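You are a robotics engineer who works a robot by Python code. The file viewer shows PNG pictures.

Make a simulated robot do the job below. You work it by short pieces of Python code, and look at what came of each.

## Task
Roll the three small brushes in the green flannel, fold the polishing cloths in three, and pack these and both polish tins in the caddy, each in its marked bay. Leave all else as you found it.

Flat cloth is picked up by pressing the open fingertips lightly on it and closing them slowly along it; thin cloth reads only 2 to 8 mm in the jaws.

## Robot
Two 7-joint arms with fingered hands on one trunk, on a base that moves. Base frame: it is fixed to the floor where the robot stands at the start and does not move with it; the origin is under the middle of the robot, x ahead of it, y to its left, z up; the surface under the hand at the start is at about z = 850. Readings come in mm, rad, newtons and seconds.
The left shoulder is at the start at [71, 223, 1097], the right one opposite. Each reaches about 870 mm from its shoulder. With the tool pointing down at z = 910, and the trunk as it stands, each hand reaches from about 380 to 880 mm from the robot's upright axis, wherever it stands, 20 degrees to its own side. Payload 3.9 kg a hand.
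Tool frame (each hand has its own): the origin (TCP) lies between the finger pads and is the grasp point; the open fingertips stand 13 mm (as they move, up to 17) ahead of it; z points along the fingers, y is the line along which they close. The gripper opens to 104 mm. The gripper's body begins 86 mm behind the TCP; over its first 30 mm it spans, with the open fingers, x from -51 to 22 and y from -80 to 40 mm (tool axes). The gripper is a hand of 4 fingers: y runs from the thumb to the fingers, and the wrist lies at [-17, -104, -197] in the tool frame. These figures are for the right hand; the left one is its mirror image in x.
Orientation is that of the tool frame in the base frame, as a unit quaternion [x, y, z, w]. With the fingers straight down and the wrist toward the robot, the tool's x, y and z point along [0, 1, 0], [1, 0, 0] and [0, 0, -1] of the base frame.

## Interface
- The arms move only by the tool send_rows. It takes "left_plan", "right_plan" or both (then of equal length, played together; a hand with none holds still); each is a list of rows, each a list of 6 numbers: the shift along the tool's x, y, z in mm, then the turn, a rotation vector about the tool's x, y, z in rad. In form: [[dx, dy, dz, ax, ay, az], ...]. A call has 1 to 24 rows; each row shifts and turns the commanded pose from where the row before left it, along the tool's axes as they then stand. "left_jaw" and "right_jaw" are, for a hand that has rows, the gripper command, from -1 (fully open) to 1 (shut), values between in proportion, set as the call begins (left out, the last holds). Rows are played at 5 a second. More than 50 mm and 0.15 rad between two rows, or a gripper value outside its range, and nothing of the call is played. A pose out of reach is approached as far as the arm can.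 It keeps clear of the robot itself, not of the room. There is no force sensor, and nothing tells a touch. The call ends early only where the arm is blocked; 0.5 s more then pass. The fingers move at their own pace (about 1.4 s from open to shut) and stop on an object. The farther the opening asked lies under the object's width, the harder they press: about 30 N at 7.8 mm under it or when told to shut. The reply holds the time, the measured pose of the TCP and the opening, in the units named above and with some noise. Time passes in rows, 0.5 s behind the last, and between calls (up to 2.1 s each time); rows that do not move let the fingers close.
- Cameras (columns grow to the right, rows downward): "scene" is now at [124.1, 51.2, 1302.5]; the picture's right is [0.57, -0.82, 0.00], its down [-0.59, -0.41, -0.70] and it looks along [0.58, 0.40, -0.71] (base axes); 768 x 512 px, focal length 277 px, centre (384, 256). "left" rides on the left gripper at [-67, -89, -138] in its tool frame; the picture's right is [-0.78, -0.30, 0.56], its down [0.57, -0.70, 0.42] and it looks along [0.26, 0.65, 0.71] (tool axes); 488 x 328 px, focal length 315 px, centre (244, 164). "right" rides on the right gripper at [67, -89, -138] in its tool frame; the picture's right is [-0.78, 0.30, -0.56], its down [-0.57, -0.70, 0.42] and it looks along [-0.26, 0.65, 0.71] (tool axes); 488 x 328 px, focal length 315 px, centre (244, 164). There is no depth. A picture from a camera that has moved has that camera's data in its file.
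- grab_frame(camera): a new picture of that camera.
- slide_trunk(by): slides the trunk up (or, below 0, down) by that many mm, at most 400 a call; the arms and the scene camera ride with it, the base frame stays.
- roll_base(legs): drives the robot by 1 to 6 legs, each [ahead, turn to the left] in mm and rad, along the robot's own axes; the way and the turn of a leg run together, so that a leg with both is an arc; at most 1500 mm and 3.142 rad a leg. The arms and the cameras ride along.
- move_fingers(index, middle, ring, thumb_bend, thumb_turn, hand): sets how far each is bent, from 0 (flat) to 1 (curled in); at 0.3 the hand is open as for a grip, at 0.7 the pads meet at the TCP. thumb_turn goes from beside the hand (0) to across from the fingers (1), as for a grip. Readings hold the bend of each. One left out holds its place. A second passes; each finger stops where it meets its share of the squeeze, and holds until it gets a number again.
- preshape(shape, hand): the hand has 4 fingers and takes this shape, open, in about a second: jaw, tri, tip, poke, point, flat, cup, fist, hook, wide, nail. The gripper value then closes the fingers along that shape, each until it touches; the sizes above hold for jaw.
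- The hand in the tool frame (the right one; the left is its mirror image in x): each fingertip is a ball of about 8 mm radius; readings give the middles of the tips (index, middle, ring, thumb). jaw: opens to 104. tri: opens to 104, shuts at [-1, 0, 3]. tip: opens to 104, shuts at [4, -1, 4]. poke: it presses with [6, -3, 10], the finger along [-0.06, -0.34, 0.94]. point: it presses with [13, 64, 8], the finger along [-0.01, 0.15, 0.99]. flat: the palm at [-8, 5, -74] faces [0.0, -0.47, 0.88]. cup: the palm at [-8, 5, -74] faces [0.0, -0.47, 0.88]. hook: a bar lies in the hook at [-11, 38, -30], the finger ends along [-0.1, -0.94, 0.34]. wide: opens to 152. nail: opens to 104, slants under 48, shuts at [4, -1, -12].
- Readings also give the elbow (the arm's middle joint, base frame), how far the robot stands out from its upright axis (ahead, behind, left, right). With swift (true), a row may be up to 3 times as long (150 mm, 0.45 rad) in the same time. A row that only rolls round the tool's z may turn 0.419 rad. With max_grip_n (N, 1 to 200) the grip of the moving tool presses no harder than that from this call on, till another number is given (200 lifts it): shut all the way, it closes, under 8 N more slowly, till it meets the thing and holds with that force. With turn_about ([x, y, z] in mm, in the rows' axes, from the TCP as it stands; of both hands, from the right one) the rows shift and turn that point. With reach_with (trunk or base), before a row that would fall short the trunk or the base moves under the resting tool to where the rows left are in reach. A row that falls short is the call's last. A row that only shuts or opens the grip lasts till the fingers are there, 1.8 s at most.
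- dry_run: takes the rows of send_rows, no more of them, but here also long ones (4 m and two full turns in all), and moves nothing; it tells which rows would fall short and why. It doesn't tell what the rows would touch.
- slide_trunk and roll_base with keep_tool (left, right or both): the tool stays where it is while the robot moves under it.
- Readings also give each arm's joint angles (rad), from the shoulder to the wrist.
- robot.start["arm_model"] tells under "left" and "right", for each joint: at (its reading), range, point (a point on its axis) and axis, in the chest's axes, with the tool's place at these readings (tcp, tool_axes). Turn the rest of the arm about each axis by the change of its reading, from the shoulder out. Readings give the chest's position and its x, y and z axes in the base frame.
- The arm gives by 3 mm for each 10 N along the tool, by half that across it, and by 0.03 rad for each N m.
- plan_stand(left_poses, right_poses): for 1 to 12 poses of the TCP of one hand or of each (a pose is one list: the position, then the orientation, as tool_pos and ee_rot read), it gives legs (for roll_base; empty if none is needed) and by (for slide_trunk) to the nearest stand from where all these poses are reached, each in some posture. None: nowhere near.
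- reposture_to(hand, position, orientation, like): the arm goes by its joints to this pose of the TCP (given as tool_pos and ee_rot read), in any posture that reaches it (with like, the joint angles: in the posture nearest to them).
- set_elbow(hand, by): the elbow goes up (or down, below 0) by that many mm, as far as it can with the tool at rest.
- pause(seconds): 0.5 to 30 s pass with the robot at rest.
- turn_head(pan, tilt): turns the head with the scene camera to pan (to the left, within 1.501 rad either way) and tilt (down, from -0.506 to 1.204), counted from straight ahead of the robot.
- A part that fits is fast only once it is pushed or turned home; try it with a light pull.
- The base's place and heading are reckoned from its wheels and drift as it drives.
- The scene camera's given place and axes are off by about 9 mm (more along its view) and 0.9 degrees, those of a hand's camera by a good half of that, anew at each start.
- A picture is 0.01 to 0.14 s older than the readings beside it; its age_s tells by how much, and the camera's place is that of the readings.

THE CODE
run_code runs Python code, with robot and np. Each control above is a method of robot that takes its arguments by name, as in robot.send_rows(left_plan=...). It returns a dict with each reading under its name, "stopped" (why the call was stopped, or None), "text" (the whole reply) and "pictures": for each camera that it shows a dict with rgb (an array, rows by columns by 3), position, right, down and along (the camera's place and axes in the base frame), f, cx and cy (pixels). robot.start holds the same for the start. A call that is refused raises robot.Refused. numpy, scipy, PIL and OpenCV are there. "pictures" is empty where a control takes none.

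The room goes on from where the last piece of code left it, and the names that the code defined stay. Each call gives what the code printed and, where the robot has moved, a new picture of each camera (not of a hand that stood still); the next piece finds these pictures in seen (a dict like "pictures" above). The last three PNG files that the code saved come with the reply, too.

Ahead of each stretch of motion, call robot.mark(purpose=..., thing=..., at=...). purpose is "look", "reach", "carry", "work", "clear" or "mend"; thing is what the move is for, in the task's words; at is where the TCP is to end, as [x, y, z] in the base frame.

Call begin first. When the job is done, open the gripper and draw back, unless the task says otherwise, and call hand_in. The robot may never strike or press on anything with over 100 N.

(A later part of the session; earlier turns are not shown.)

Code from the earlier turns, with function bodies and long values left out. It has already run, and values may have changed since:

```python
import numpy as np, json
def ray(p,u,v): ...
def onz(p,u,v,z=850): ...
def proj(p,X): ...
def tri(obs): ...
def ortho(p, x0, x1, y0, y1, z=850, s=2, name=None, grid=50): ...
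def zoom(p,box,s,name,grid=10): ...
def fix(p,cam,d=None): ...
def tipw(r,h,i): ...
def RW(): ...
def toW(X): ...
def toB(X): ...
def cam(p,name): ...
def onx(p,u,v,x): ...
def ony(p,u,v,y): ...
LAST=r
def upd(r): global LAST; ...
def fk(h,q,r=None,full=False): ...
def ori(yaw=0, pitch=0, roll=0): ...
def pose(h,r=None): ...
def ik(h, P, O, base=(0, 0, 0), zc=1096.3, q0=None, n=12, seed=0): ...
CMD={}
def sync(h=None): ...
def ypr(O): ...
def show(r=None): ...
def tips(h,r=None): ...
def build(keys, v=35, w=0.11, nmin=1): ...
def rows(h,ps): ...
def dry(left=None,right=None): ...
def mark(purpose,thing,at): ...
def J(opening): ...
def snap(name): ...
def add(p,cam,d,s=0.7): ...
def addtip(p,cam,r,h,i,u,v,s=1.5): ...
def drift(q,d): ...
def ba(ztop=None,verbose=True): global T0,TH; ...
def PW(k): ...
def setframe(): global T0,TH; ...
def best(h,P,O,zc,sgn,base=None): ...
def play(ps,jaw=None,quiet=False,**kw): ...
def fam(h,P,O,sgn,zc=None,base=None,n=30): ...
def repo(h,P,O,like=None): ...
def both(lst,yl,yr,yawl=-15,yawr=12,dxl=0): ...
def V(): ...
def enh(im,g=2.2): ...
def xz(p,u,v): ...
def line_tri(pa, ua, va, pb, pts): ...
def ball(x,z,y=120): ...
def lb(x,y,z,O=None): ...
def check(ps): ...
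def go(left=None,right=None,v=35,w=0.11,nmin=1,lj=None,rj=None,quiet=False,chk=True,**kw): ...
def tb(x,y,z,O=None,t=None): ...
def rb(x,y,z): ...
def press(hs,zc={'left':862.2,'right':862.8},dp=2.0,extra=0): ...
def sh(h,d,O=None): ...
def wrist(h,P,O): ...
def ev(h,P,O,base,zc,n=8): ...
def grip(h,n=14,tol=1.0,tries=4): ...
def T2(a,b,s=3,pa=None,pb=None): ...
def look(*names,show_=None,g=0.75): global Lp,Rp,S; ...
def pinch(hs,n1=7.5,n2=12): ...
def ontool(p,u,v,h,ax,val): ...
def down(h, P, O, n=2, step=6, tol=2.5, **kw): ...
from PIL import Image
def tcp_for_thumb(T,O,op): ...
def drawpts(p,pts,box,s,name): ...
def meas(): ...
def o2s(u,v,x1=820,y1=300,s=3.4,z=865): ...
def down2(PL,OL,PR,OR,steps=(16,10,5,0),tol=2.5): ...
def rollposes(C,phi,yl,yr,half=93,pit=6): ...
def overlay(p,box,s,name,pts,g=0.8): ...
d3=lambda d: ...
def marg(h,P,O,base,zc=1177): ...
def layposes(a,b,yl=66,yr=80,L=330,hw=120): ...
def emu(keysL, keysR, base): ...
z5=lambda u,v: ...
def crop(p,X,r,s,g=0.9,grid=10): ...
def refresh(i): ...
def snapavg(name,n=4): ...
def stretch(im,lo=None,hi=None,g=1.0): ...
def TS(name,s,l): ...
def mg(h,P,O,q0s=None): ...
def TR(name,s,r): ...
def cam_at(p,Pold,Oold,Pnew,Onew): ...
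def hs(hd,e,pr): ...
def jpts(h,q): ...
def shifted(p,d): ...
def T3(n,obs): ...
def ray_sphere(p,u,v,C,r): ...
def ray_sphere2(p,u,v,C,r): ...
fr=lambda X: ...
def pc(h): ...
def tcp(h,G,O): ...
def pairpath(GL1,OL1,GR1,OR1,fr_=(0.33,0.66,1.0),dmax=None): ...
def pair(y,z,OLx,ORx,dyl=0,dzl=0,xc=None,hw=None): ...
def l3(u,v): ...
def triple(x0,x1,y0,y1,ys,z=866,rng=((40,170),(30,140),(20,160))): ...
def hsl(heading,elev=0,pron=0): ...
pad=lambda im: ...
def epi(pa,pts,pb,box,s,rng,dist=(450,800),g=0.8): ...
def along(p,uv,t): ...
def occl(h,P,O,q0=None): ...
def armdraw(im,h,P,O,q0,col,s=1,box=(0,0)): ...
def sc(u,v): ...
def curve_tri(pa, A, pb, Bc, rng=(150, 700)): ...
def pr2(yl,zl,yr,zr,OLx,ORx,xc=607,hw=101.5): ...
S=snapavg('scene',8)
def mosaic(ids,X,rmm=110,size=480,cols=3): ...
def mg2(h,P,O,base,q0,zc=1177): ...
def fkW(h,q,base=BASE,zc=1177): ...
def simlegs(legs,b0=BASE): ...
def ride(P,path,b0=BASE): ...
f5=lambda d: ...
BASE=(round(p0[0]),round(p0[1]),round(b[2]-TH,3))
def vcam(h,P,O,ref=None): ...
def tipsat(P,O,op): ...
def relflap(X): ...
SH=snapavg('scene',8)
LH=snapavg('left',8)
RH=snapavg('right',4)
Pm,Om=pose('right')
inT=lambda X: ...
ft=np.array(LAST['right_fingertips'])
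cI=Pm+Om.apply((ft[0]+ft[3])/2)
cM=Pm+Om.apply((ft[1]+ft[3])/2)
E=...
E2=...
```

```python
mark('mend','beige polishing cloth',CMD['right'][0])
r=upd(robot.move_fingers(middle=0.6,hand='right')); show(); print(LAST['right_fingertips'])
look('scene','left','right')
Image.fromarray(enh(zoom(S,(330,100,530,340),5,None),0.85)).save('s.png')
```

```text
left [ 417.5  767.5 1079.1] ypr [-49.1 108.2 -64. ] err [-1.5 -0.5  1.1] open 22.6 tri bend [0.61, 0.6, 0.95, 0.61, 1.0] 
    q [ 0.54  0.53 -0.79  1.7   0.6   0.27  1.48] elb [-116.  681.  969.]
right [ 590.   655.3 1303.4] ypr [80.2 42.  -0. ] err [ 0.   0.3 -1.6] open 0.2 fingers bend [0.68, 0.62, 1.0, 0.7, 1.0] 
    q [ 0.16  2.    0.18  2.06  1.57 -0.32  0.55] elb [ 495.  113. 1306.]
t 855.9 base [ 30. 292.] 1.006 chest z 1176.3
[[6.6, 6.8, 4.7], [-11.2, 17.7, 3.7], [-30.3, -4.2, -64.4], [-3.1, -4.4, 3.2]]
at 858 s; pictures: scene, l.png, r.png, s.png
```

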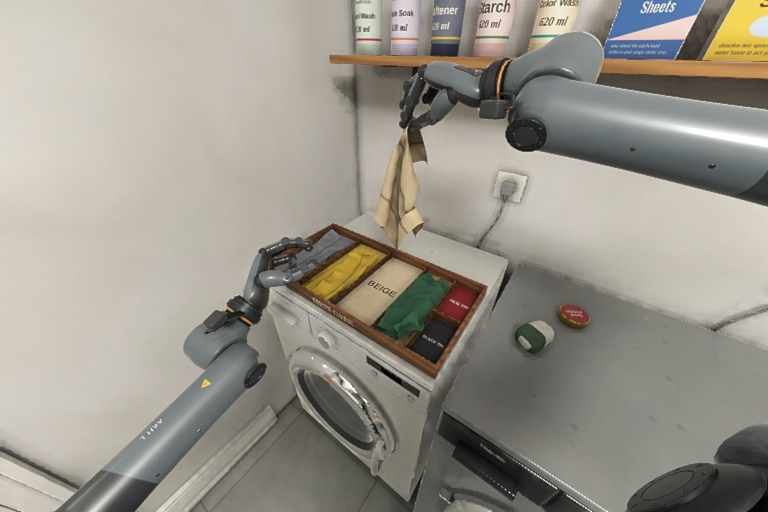

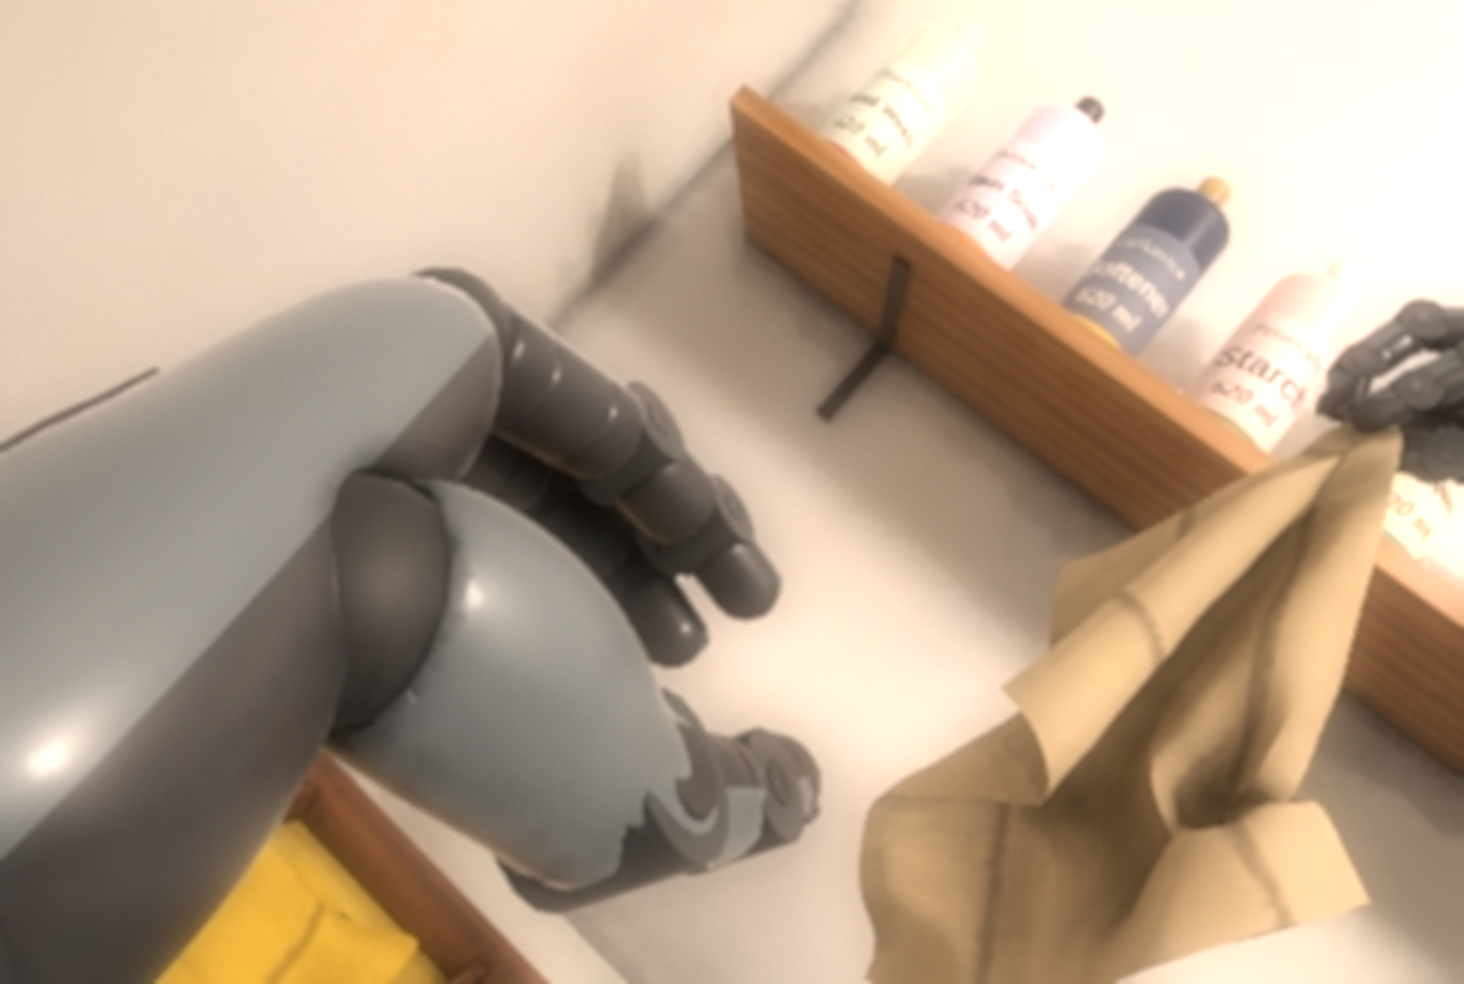

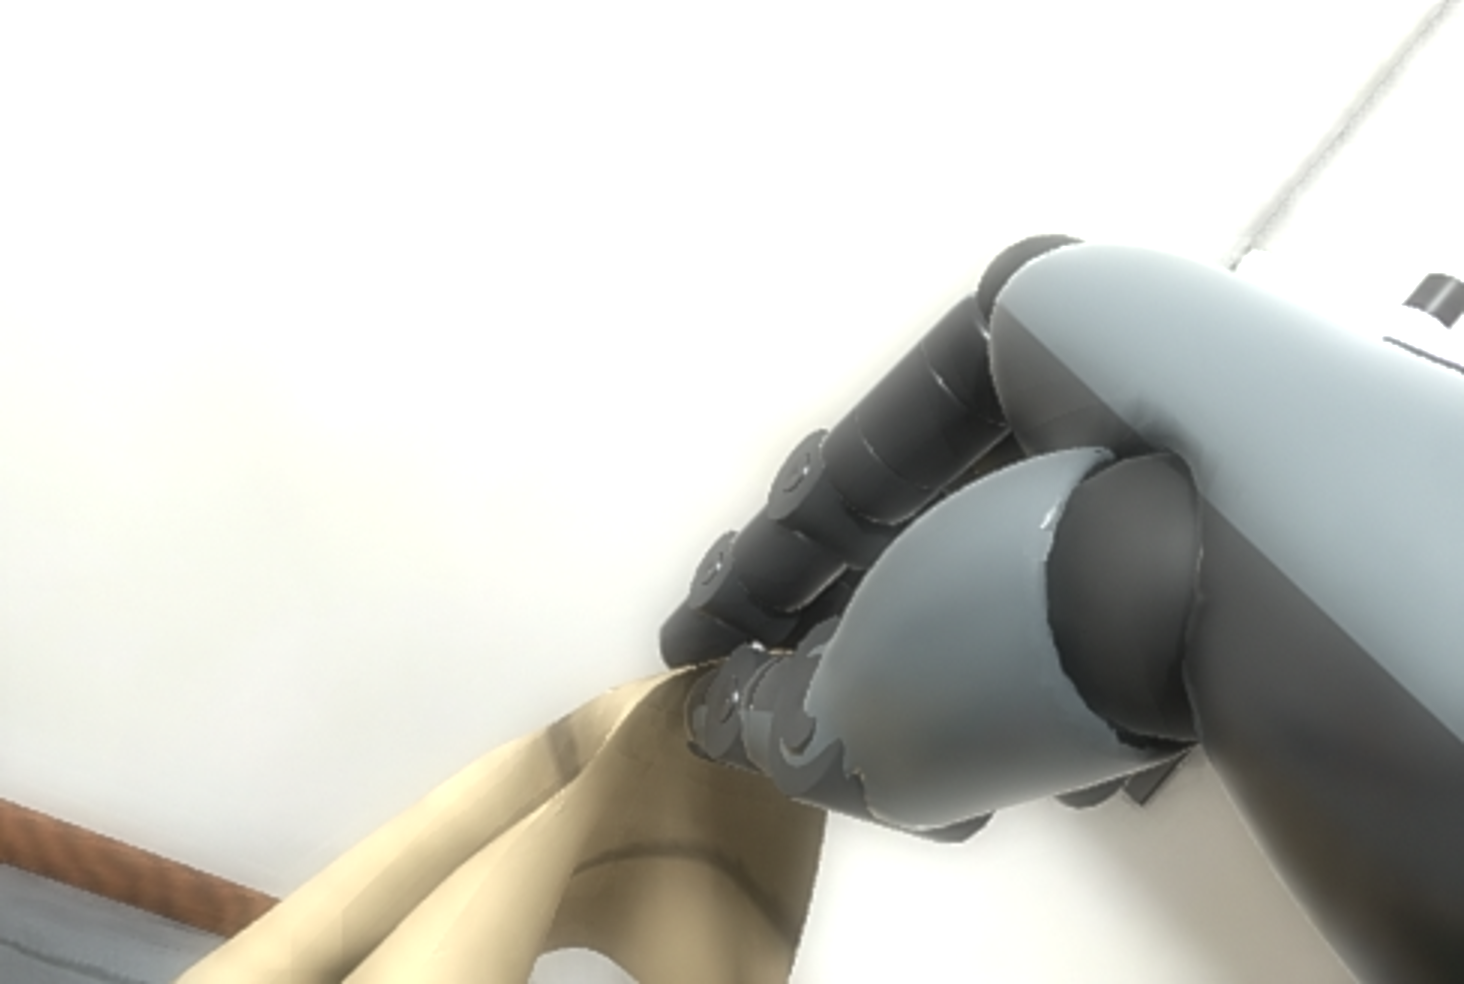

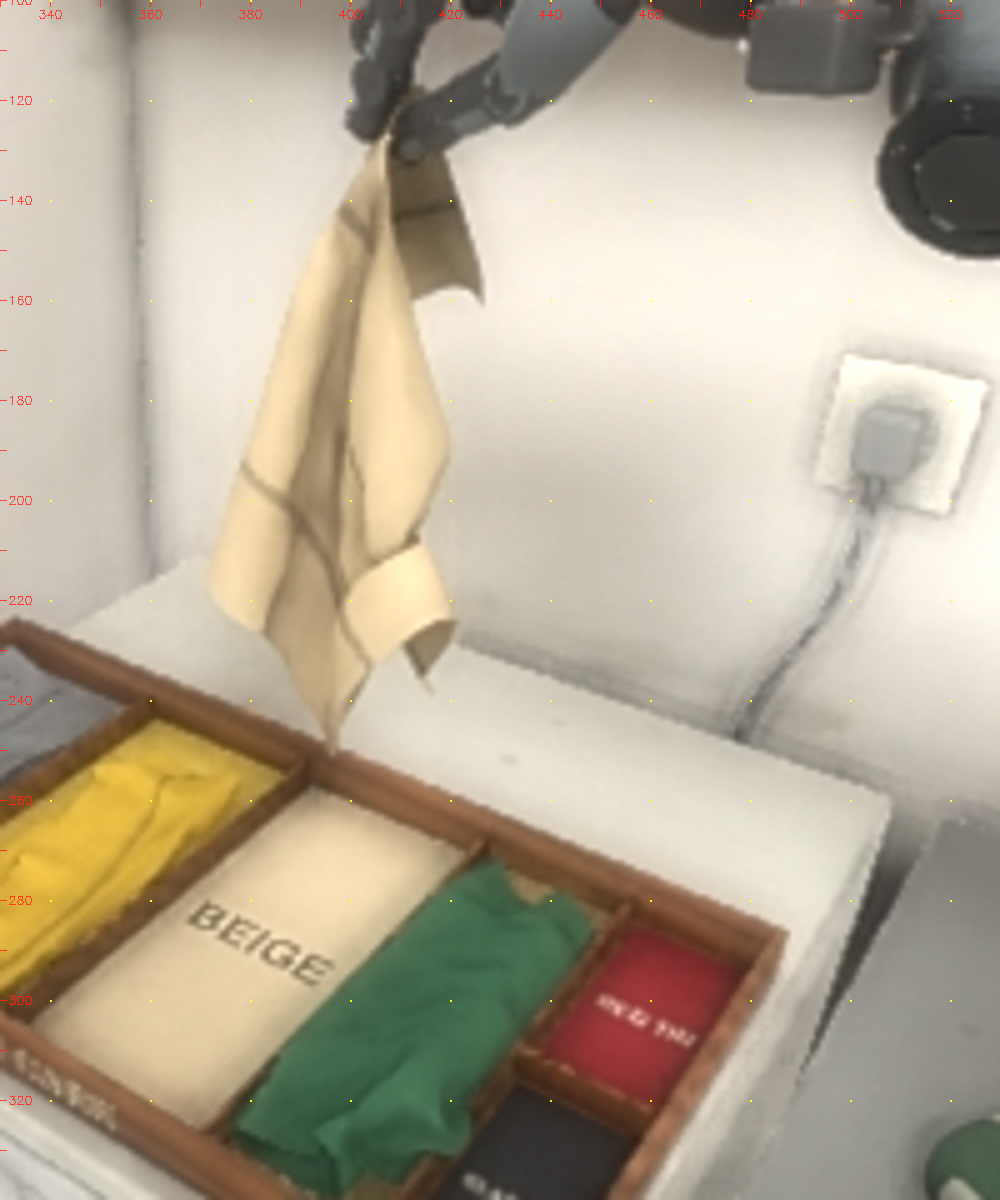

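```python
SH=snapavg('scene',8); LH=snapavg('left',8); RH=snapavg('right',4)
Image.fromarray(np.hstack([stretch(zoom(SH,(380,100,440,175),12,None,grid=5),10,220,0.8),stretch(zoom(SH,(360,110,440,260),6,None,grid=5),60,235,1.0)])).save('s.png')
Image.fromarray(stretch(zoom(LH,(280,95,488,328),5,None,grid=10),10,220,0.8)).save('l.png')
Image.fromarray(stretch(zoom(RH,(150,190,290,328),8,None,grid=5),10,220,0.7)).save('r.png')
```

```text
at 858 s; pictures: s.png, l.png, r.png
```

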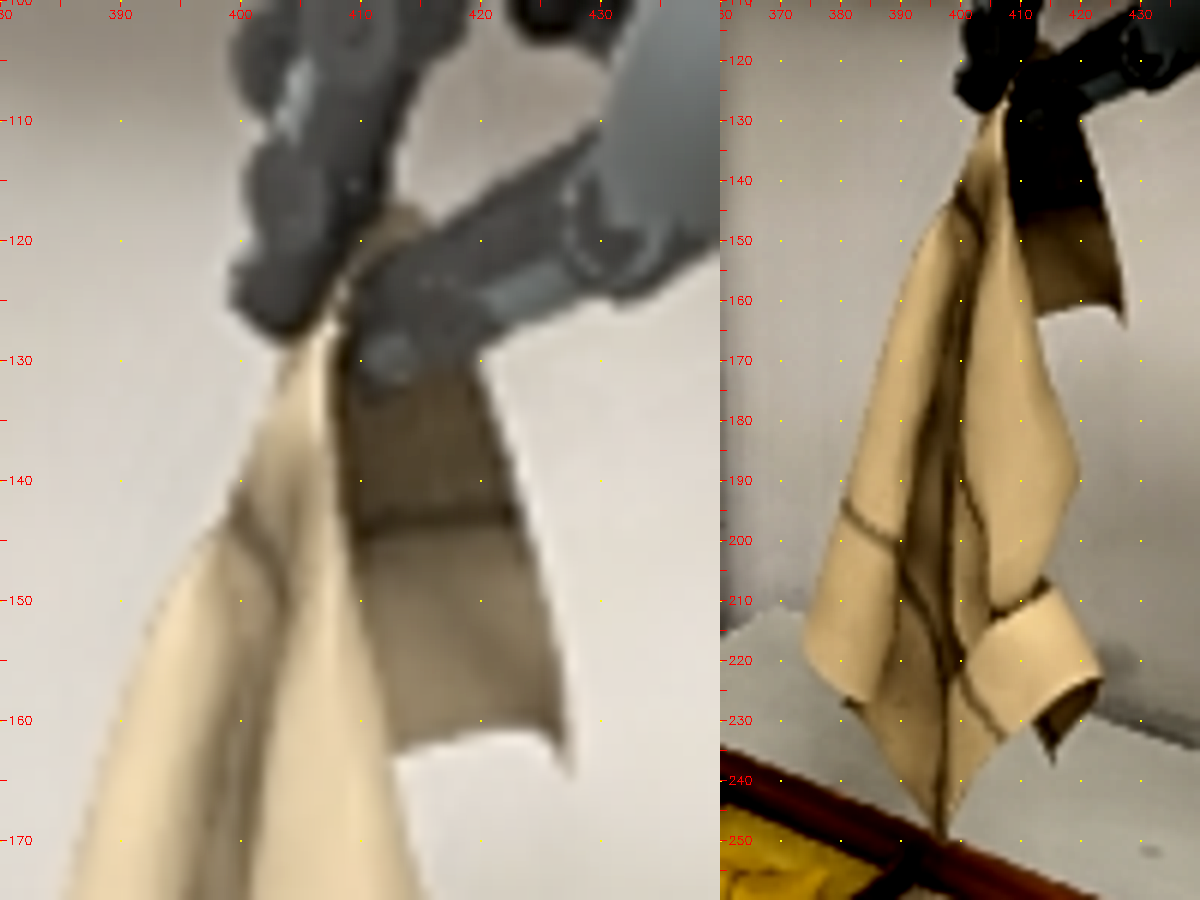

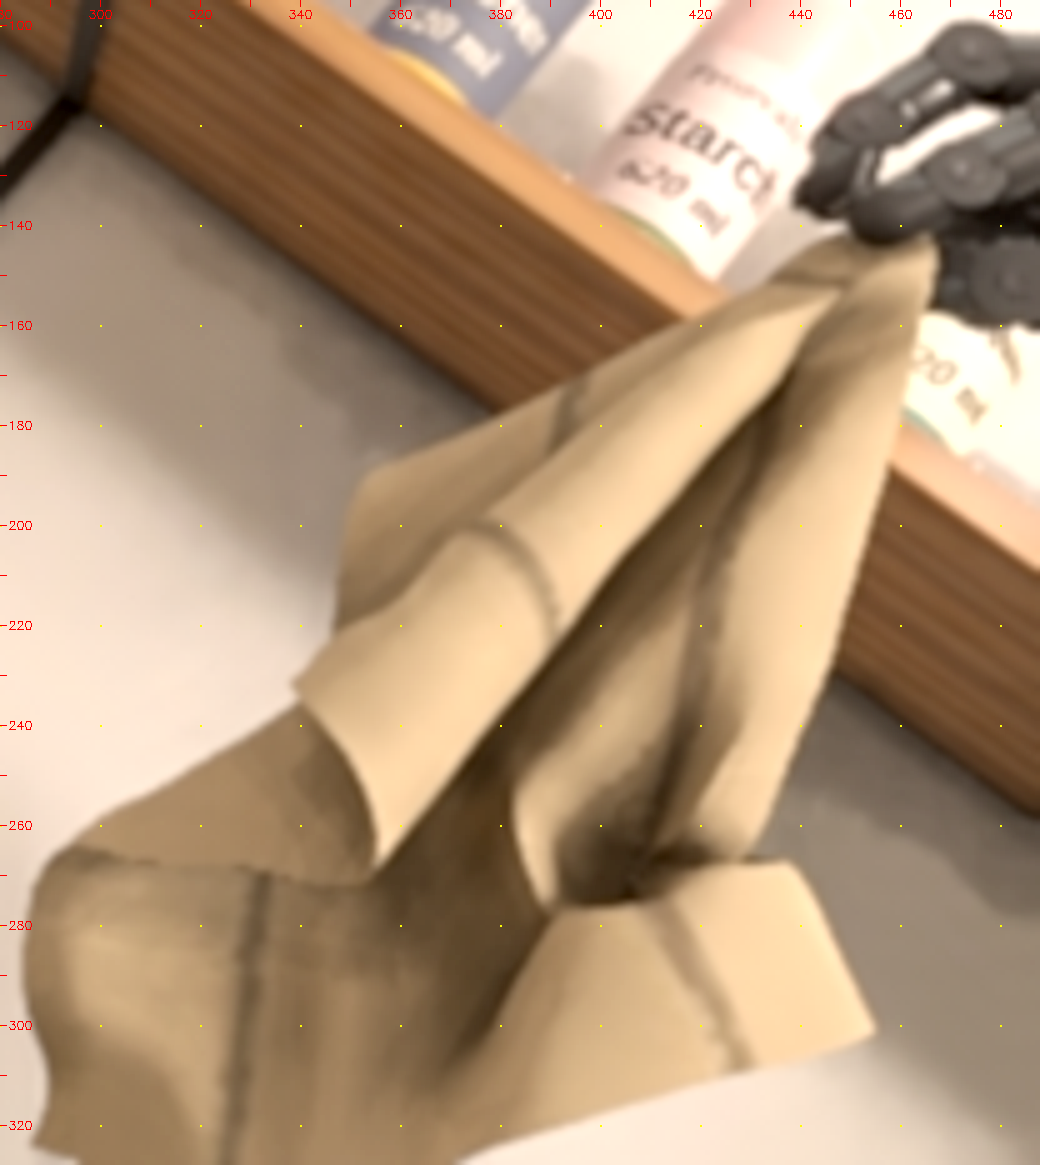

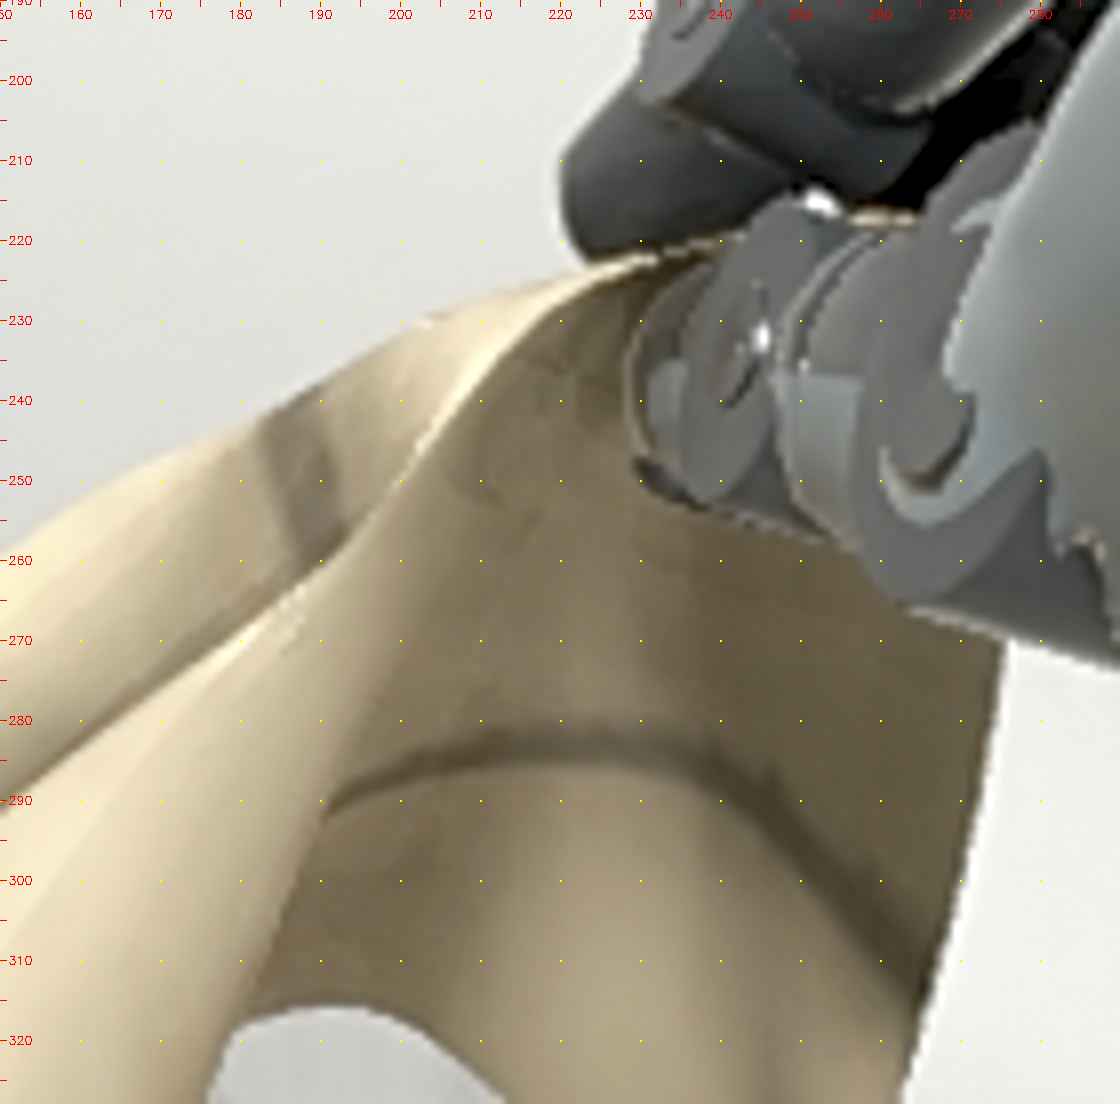

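```python
print(LH['position'].round(),SH['position'].round())
A=[(338,232),(350,246),(355,268),(330,269),(297,264),(285,285),(287,324),(375,199),(352,190),(455,301)]
a=epi(LH,A,SH,(355,140,445,260),9,(60,235),dist=(200,400),g=1.0)
Image.fromarray(a).save('s.png')
Bp=[(374,220),(384,227),(381,227),(390,240),(396.5,250),(408,232),(427,165),(415,236)]
b=epi(SH,Bp,LH,(250,140,488,328),5.5,(10,220),dist=(460,720))
Image.fromarray(b).save('l.png')
```

```text
[ 232.  752. 1081.] [ 137.  392. 1399.]
at 858 s; pictures: s.png, l.png
```

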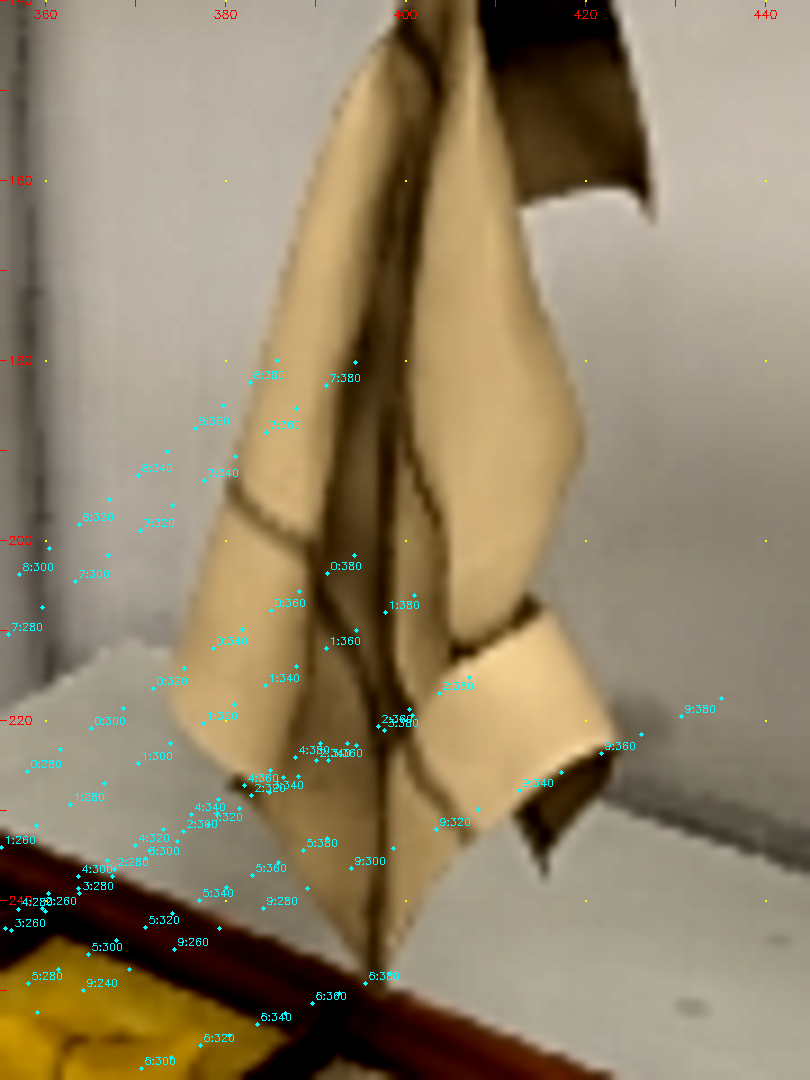

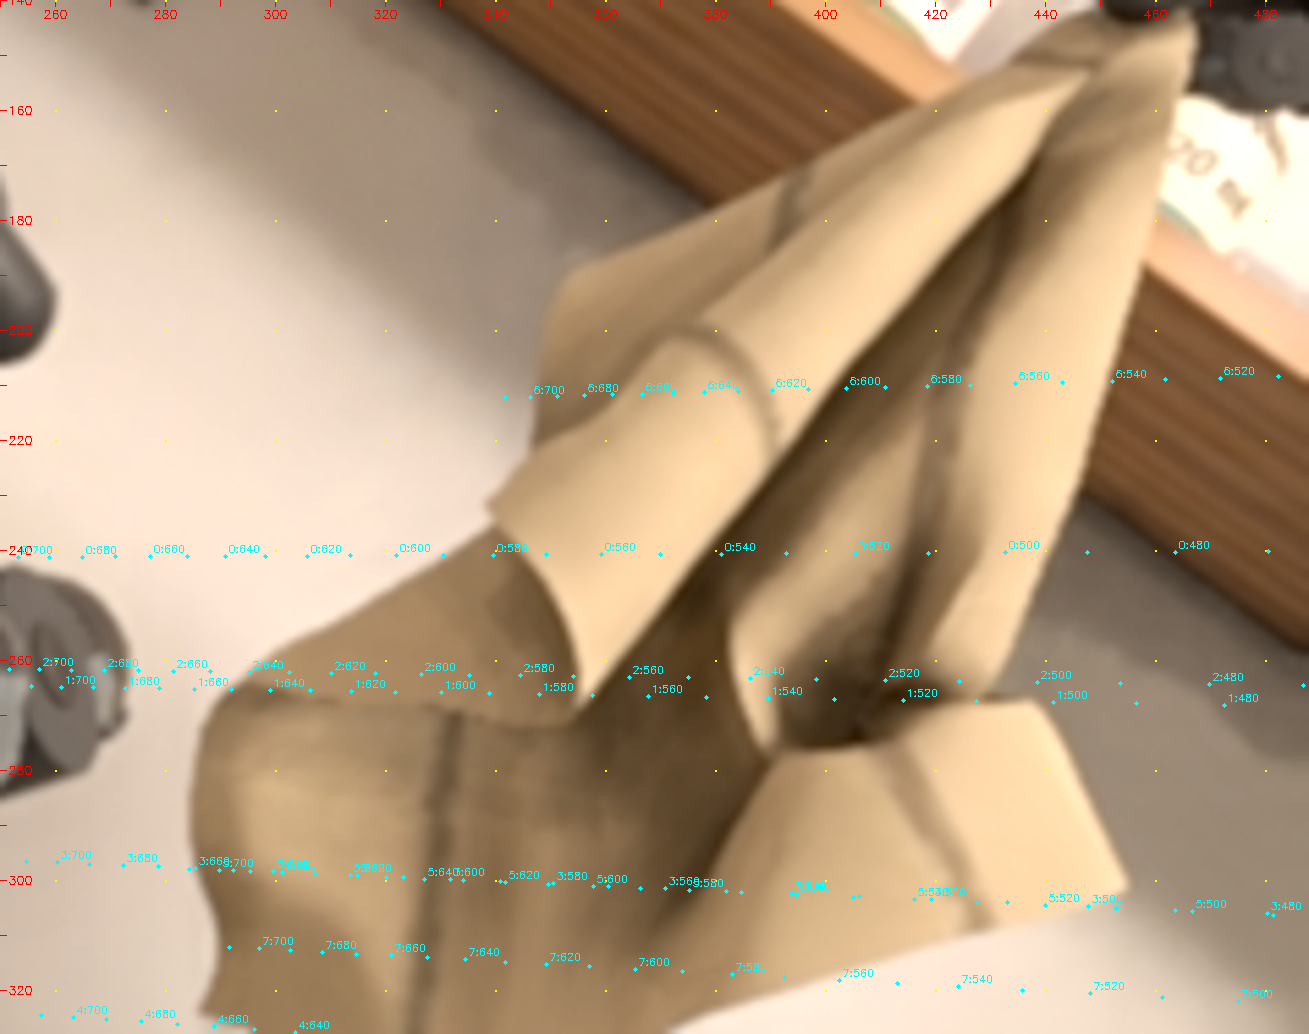

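```python
pin=Pm+Om.apply([2,1,4]); print('pinch',pin.round())
for a,t in zip(A,(325,325,335,345,365,365,385,345)):
    X=along(LH,a,t); print(a,X.round(),round(np.linalg.norm(X-pin)))
A3=[(352,190),(347,220),(396,171),(390,186),(432,151),(449,153)]
a=epi(LH,A3,SH,(380,110,450,190),13,(10,200),dist=(380,560),g=0.8)
Image.fromarray(a).save('s.png')
b=epi(LH,A3,RH,(150,200,300,328),8,(10,220),dist=(380,560),g=0.8)
Image.fromarray(b).save('r.png')
```

```text
pinch [ 589.  659. 1301.]
(338, 232) [ 550.  706. 1131.] 181
(350, 246) [ 548.  690. 1127.] 181
(355, 268) [ 556.  673. 1115.] 189
(330, 269) [ 571.  687. 1100.] 204
(297, 264) [ 595.  712. 1082.] 226
(285, 285) [ 594.  708. 1056.] 250
(287, 324) [ 607.  680. 1026.] 276
(375, 199) [ 558.  697. 1182.] 129
at 858 s; pictures: s.png, r.png
```

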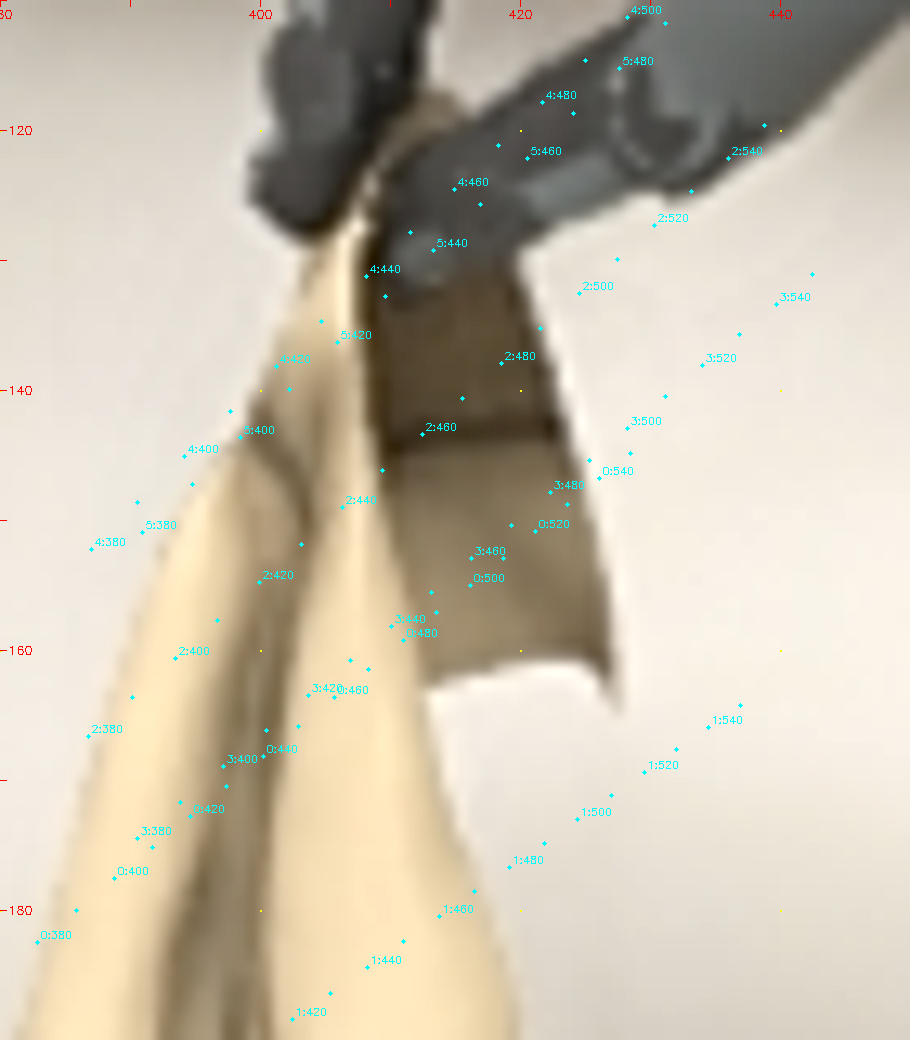

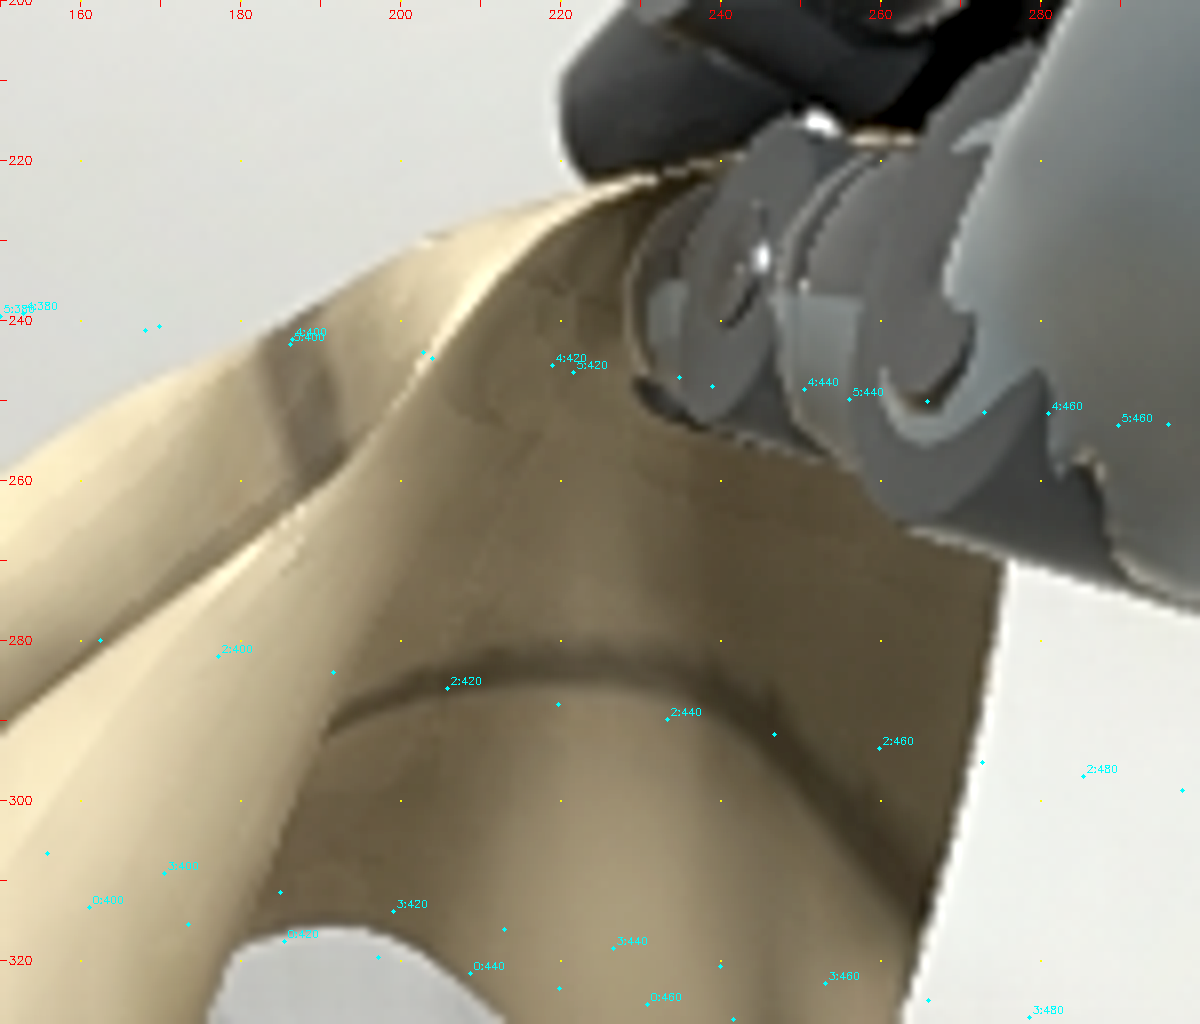

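```python
K2=np.array([607,675,1015.])+[0,0,68]
def mgL(P,O,q0=None): return mg2('left',P,O,BASE,LAST['left_joint angles'] if q0 is None else q0)
print(mg2('right',(590,655,1373),ori(80,42),BASE,LAST['right_joint angles']),mg2('right',(590,655,1373),ori(95,42),BASE,LAST['right_joint angles']))
for hd,elv in ((-40,15),(-50,15),(-60,15),(-50,30)):
    O=hsl(hd,elv,18); z=O.apply([0,0,1]); P=K2-110*z
    c=vcam('left',P,O,LH)
    print(hd,elv,P.round(),proj(c,K2).round(),proj(c,K2+[-13,33,41]).round(),mgL(K2,O),(K2+O.apply([17,-104,-197])).round())
dry(None,[(np.array([590,655,1373.]),ori(95,42))])
```

```text
[(np.float64(0.39), [0.1, 2.2, 0.4, 1.9, 2.0, -0.4, 0.3], [463.0, 125.0, 1351.0])] [(np.float64(0.09), [-0.3, 2.2, 0.7, 1.5, 2.8, -0.6, -0.5], [473.0, 149.0, 1350.0])]
-40 15 [ 526.  743. 1055.] [319. 262.] [334. 199.] [(np.float64(0.38), [1.0, -0.0, -1.0, 1.0, 0.8, 0.4, 1.5], [70.0, 640.0, 1019.0])] [411. 718. 985.]
-50 15 [ 539.  756. 1055.] [319. 262.] [339. 202.] [(np.float64(0.41), [1.2, 0.0, -1.3, 0.8, 0.8, 0.7, 1.8], [92.0, 655.0, 1065.0])] [421. 751. 985.]
-60 15 [ 554.  767. 1055.] [319. 262.] [344. 205.] [] [437. 782. 985.]
-50 30 [ 546.  748. 1028.] [319. 262.] [348. 204.] [] [441. 727. 943.]
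every row is in reach
at 858 s; pictures: scene
```

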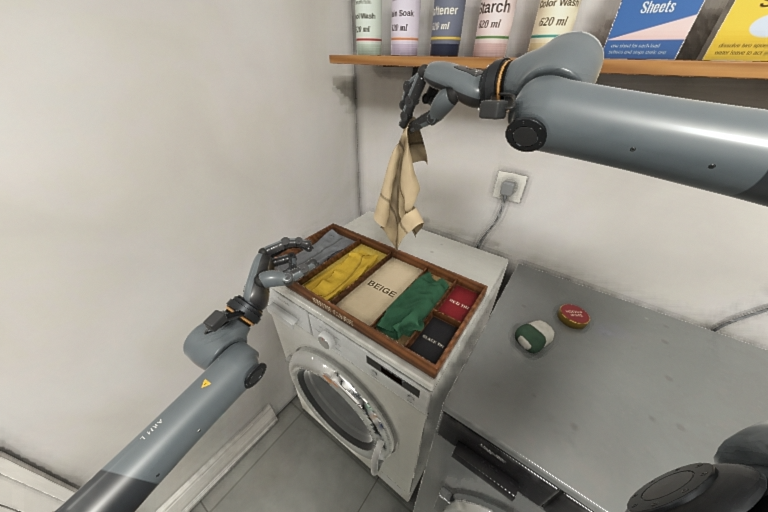

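```python
OLc=hsl(-42,15,18); K2p=np.array([580,694,1083.]); PLc=K2p-115*OLc.apply([0,0,1])
mark('reach','beige polishing cloth',K2p)
go(left=[(PLc,OLc)],right=[(np.array([565,672,1373.]),ori(88,42))],v=12)
```

```text
left [ 494.8  767.9 1053.3] ypr [-80.7 131.2 -66.6] err [-2.7 -0.4  0.1] open 22.6 tri bend [0.61, 0.6, 0.95, 0.61, 1.0] 
    q [ 0.86  0.39 -1.07  1.23  0.7   0.58  1.75] elb [ -28.  706. 1014.]
right [ 563.7  672.1 1374. ] ypr [87.8 41.9 -0. ] err [-1.3  0.1  1. ] open 0.2 fingers bend [0.68, 0.6, 1.0, 0.7, 1.0] 
    q [-0.2   2.18  0.69  1.78  2.33 -0.43 -0.04] elb [ 471.  141. 1353.]
t 860.2 base [ 30. 292.] 1.006 chest z 1176.7
at 860 s; pictures: scene, right, left
```

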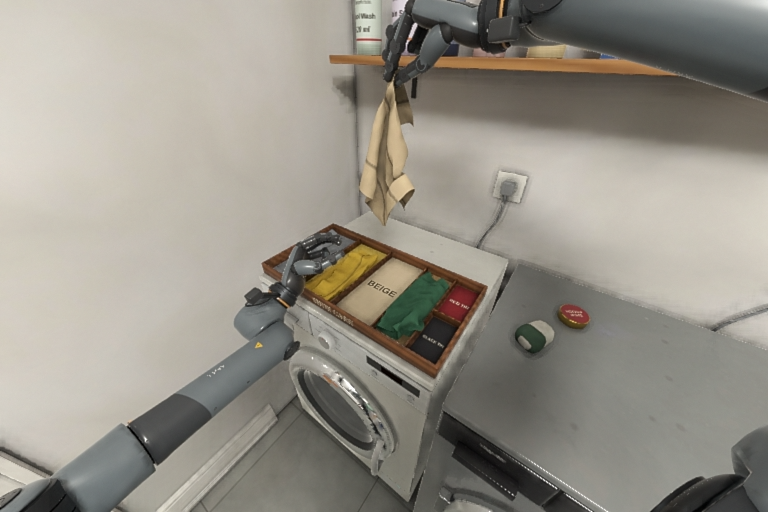

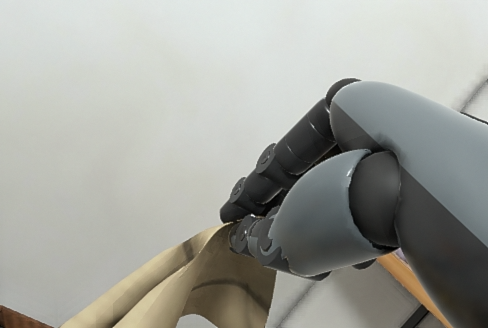

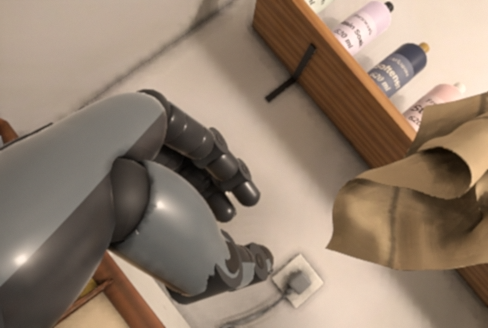

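```python
SH=snapavg('scene',6); LH=snapavg('left',6); look('left')
Image.fromarray(stretch(zoom(SH,(320,70,450,260),6,None,grid=5),30,235,1.0)).save('s.png')
```

```text
at 861 s; pictures: l.png, s.png
```

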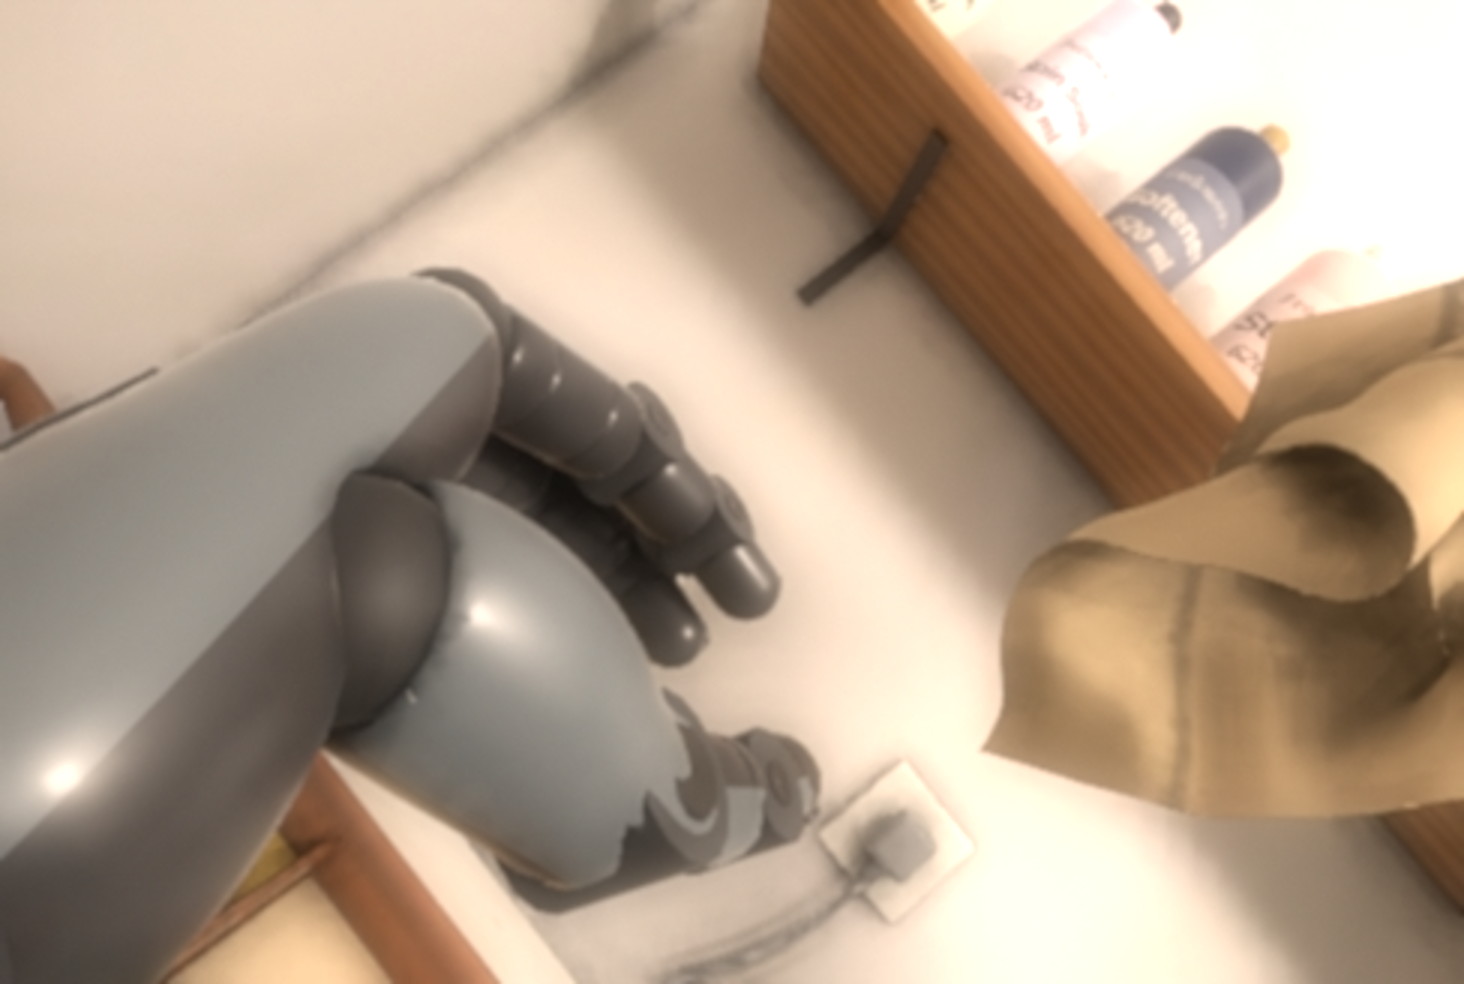

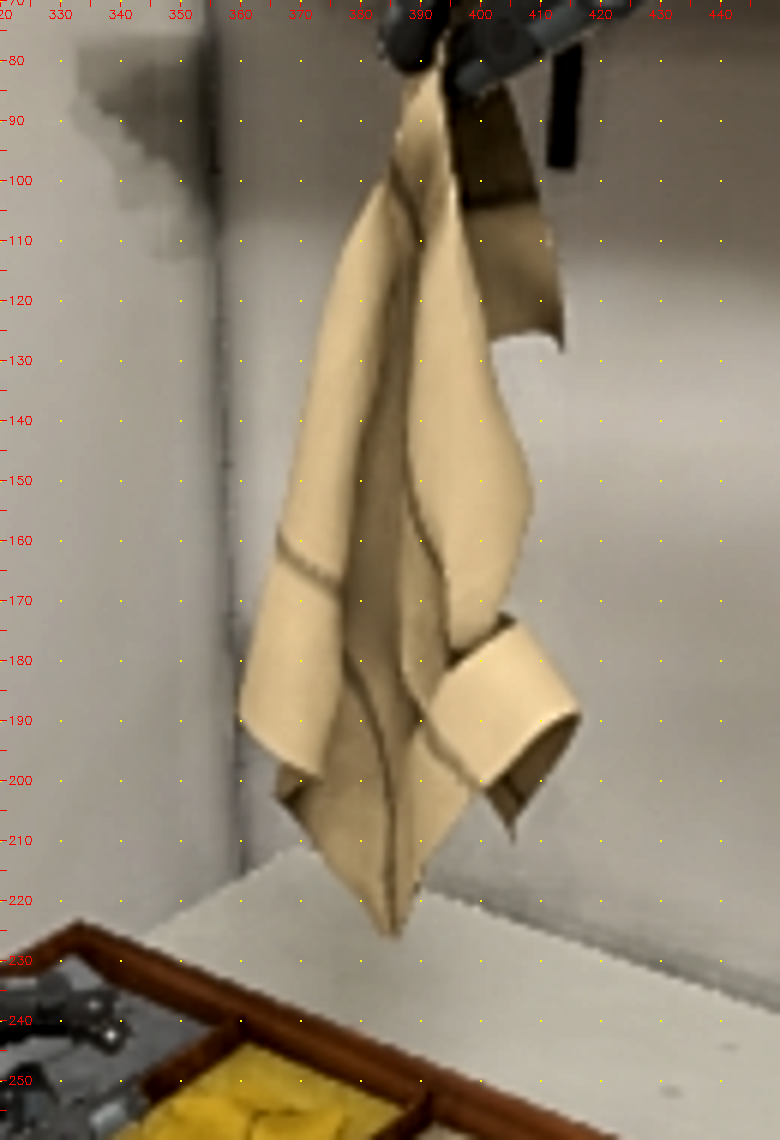

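```python
As=[(327.7,249.7),(333,235),(333.5,215),(338,197),(350,183),(365,180)]
Es=curve_tri(LH,As,SH,[(385,226),(383,225),(378,217),(372,210),(366,202.5),(368,198)],rng=(200,400))
Al=[(345,254.5),(365,261.5),(394,271),(430,272),(470,268)]
El=curve_tri(LH,Al,SH,[(385,226),(386.5,226),(389,219),(392,212),(399,202),(405,196)],rng=(200,400))
Image.fromarray(epi(LH,As+Al,SH,(355,180,415,240),16,(60,235),dist=(220,340),g=1.0)).save('s.png')
```

```text
(327.7, 249.7) [ 578.2  698.7 1096.3] 0.1
(333, 235) [ 574.2  706.1 1106.9] 0.1
(333.5, 215) [ 574.4  718.3 1118.2] 0.1
(338, 197) [ 570.7  728.  1130.1] 0.1
(350, 183) [ 562.9  732.  1143.1] 0.1
(365, 180) [ 554.  728. 1151.] 0.0
(345, 254.5) [ 573.1  688.  1104.1] 0.1
(365, 261.5) [ 558.8  679.  1110.1] 0.2
(394, 271) [ 543.2  666.5 1118.7] 1.6
(430, 272) [ 525.3  658.7 1132.7] 0.0
(470, 268) [ 518.2  646.8 1153.3] 0.0
at 861 s; pictures: s.png
```

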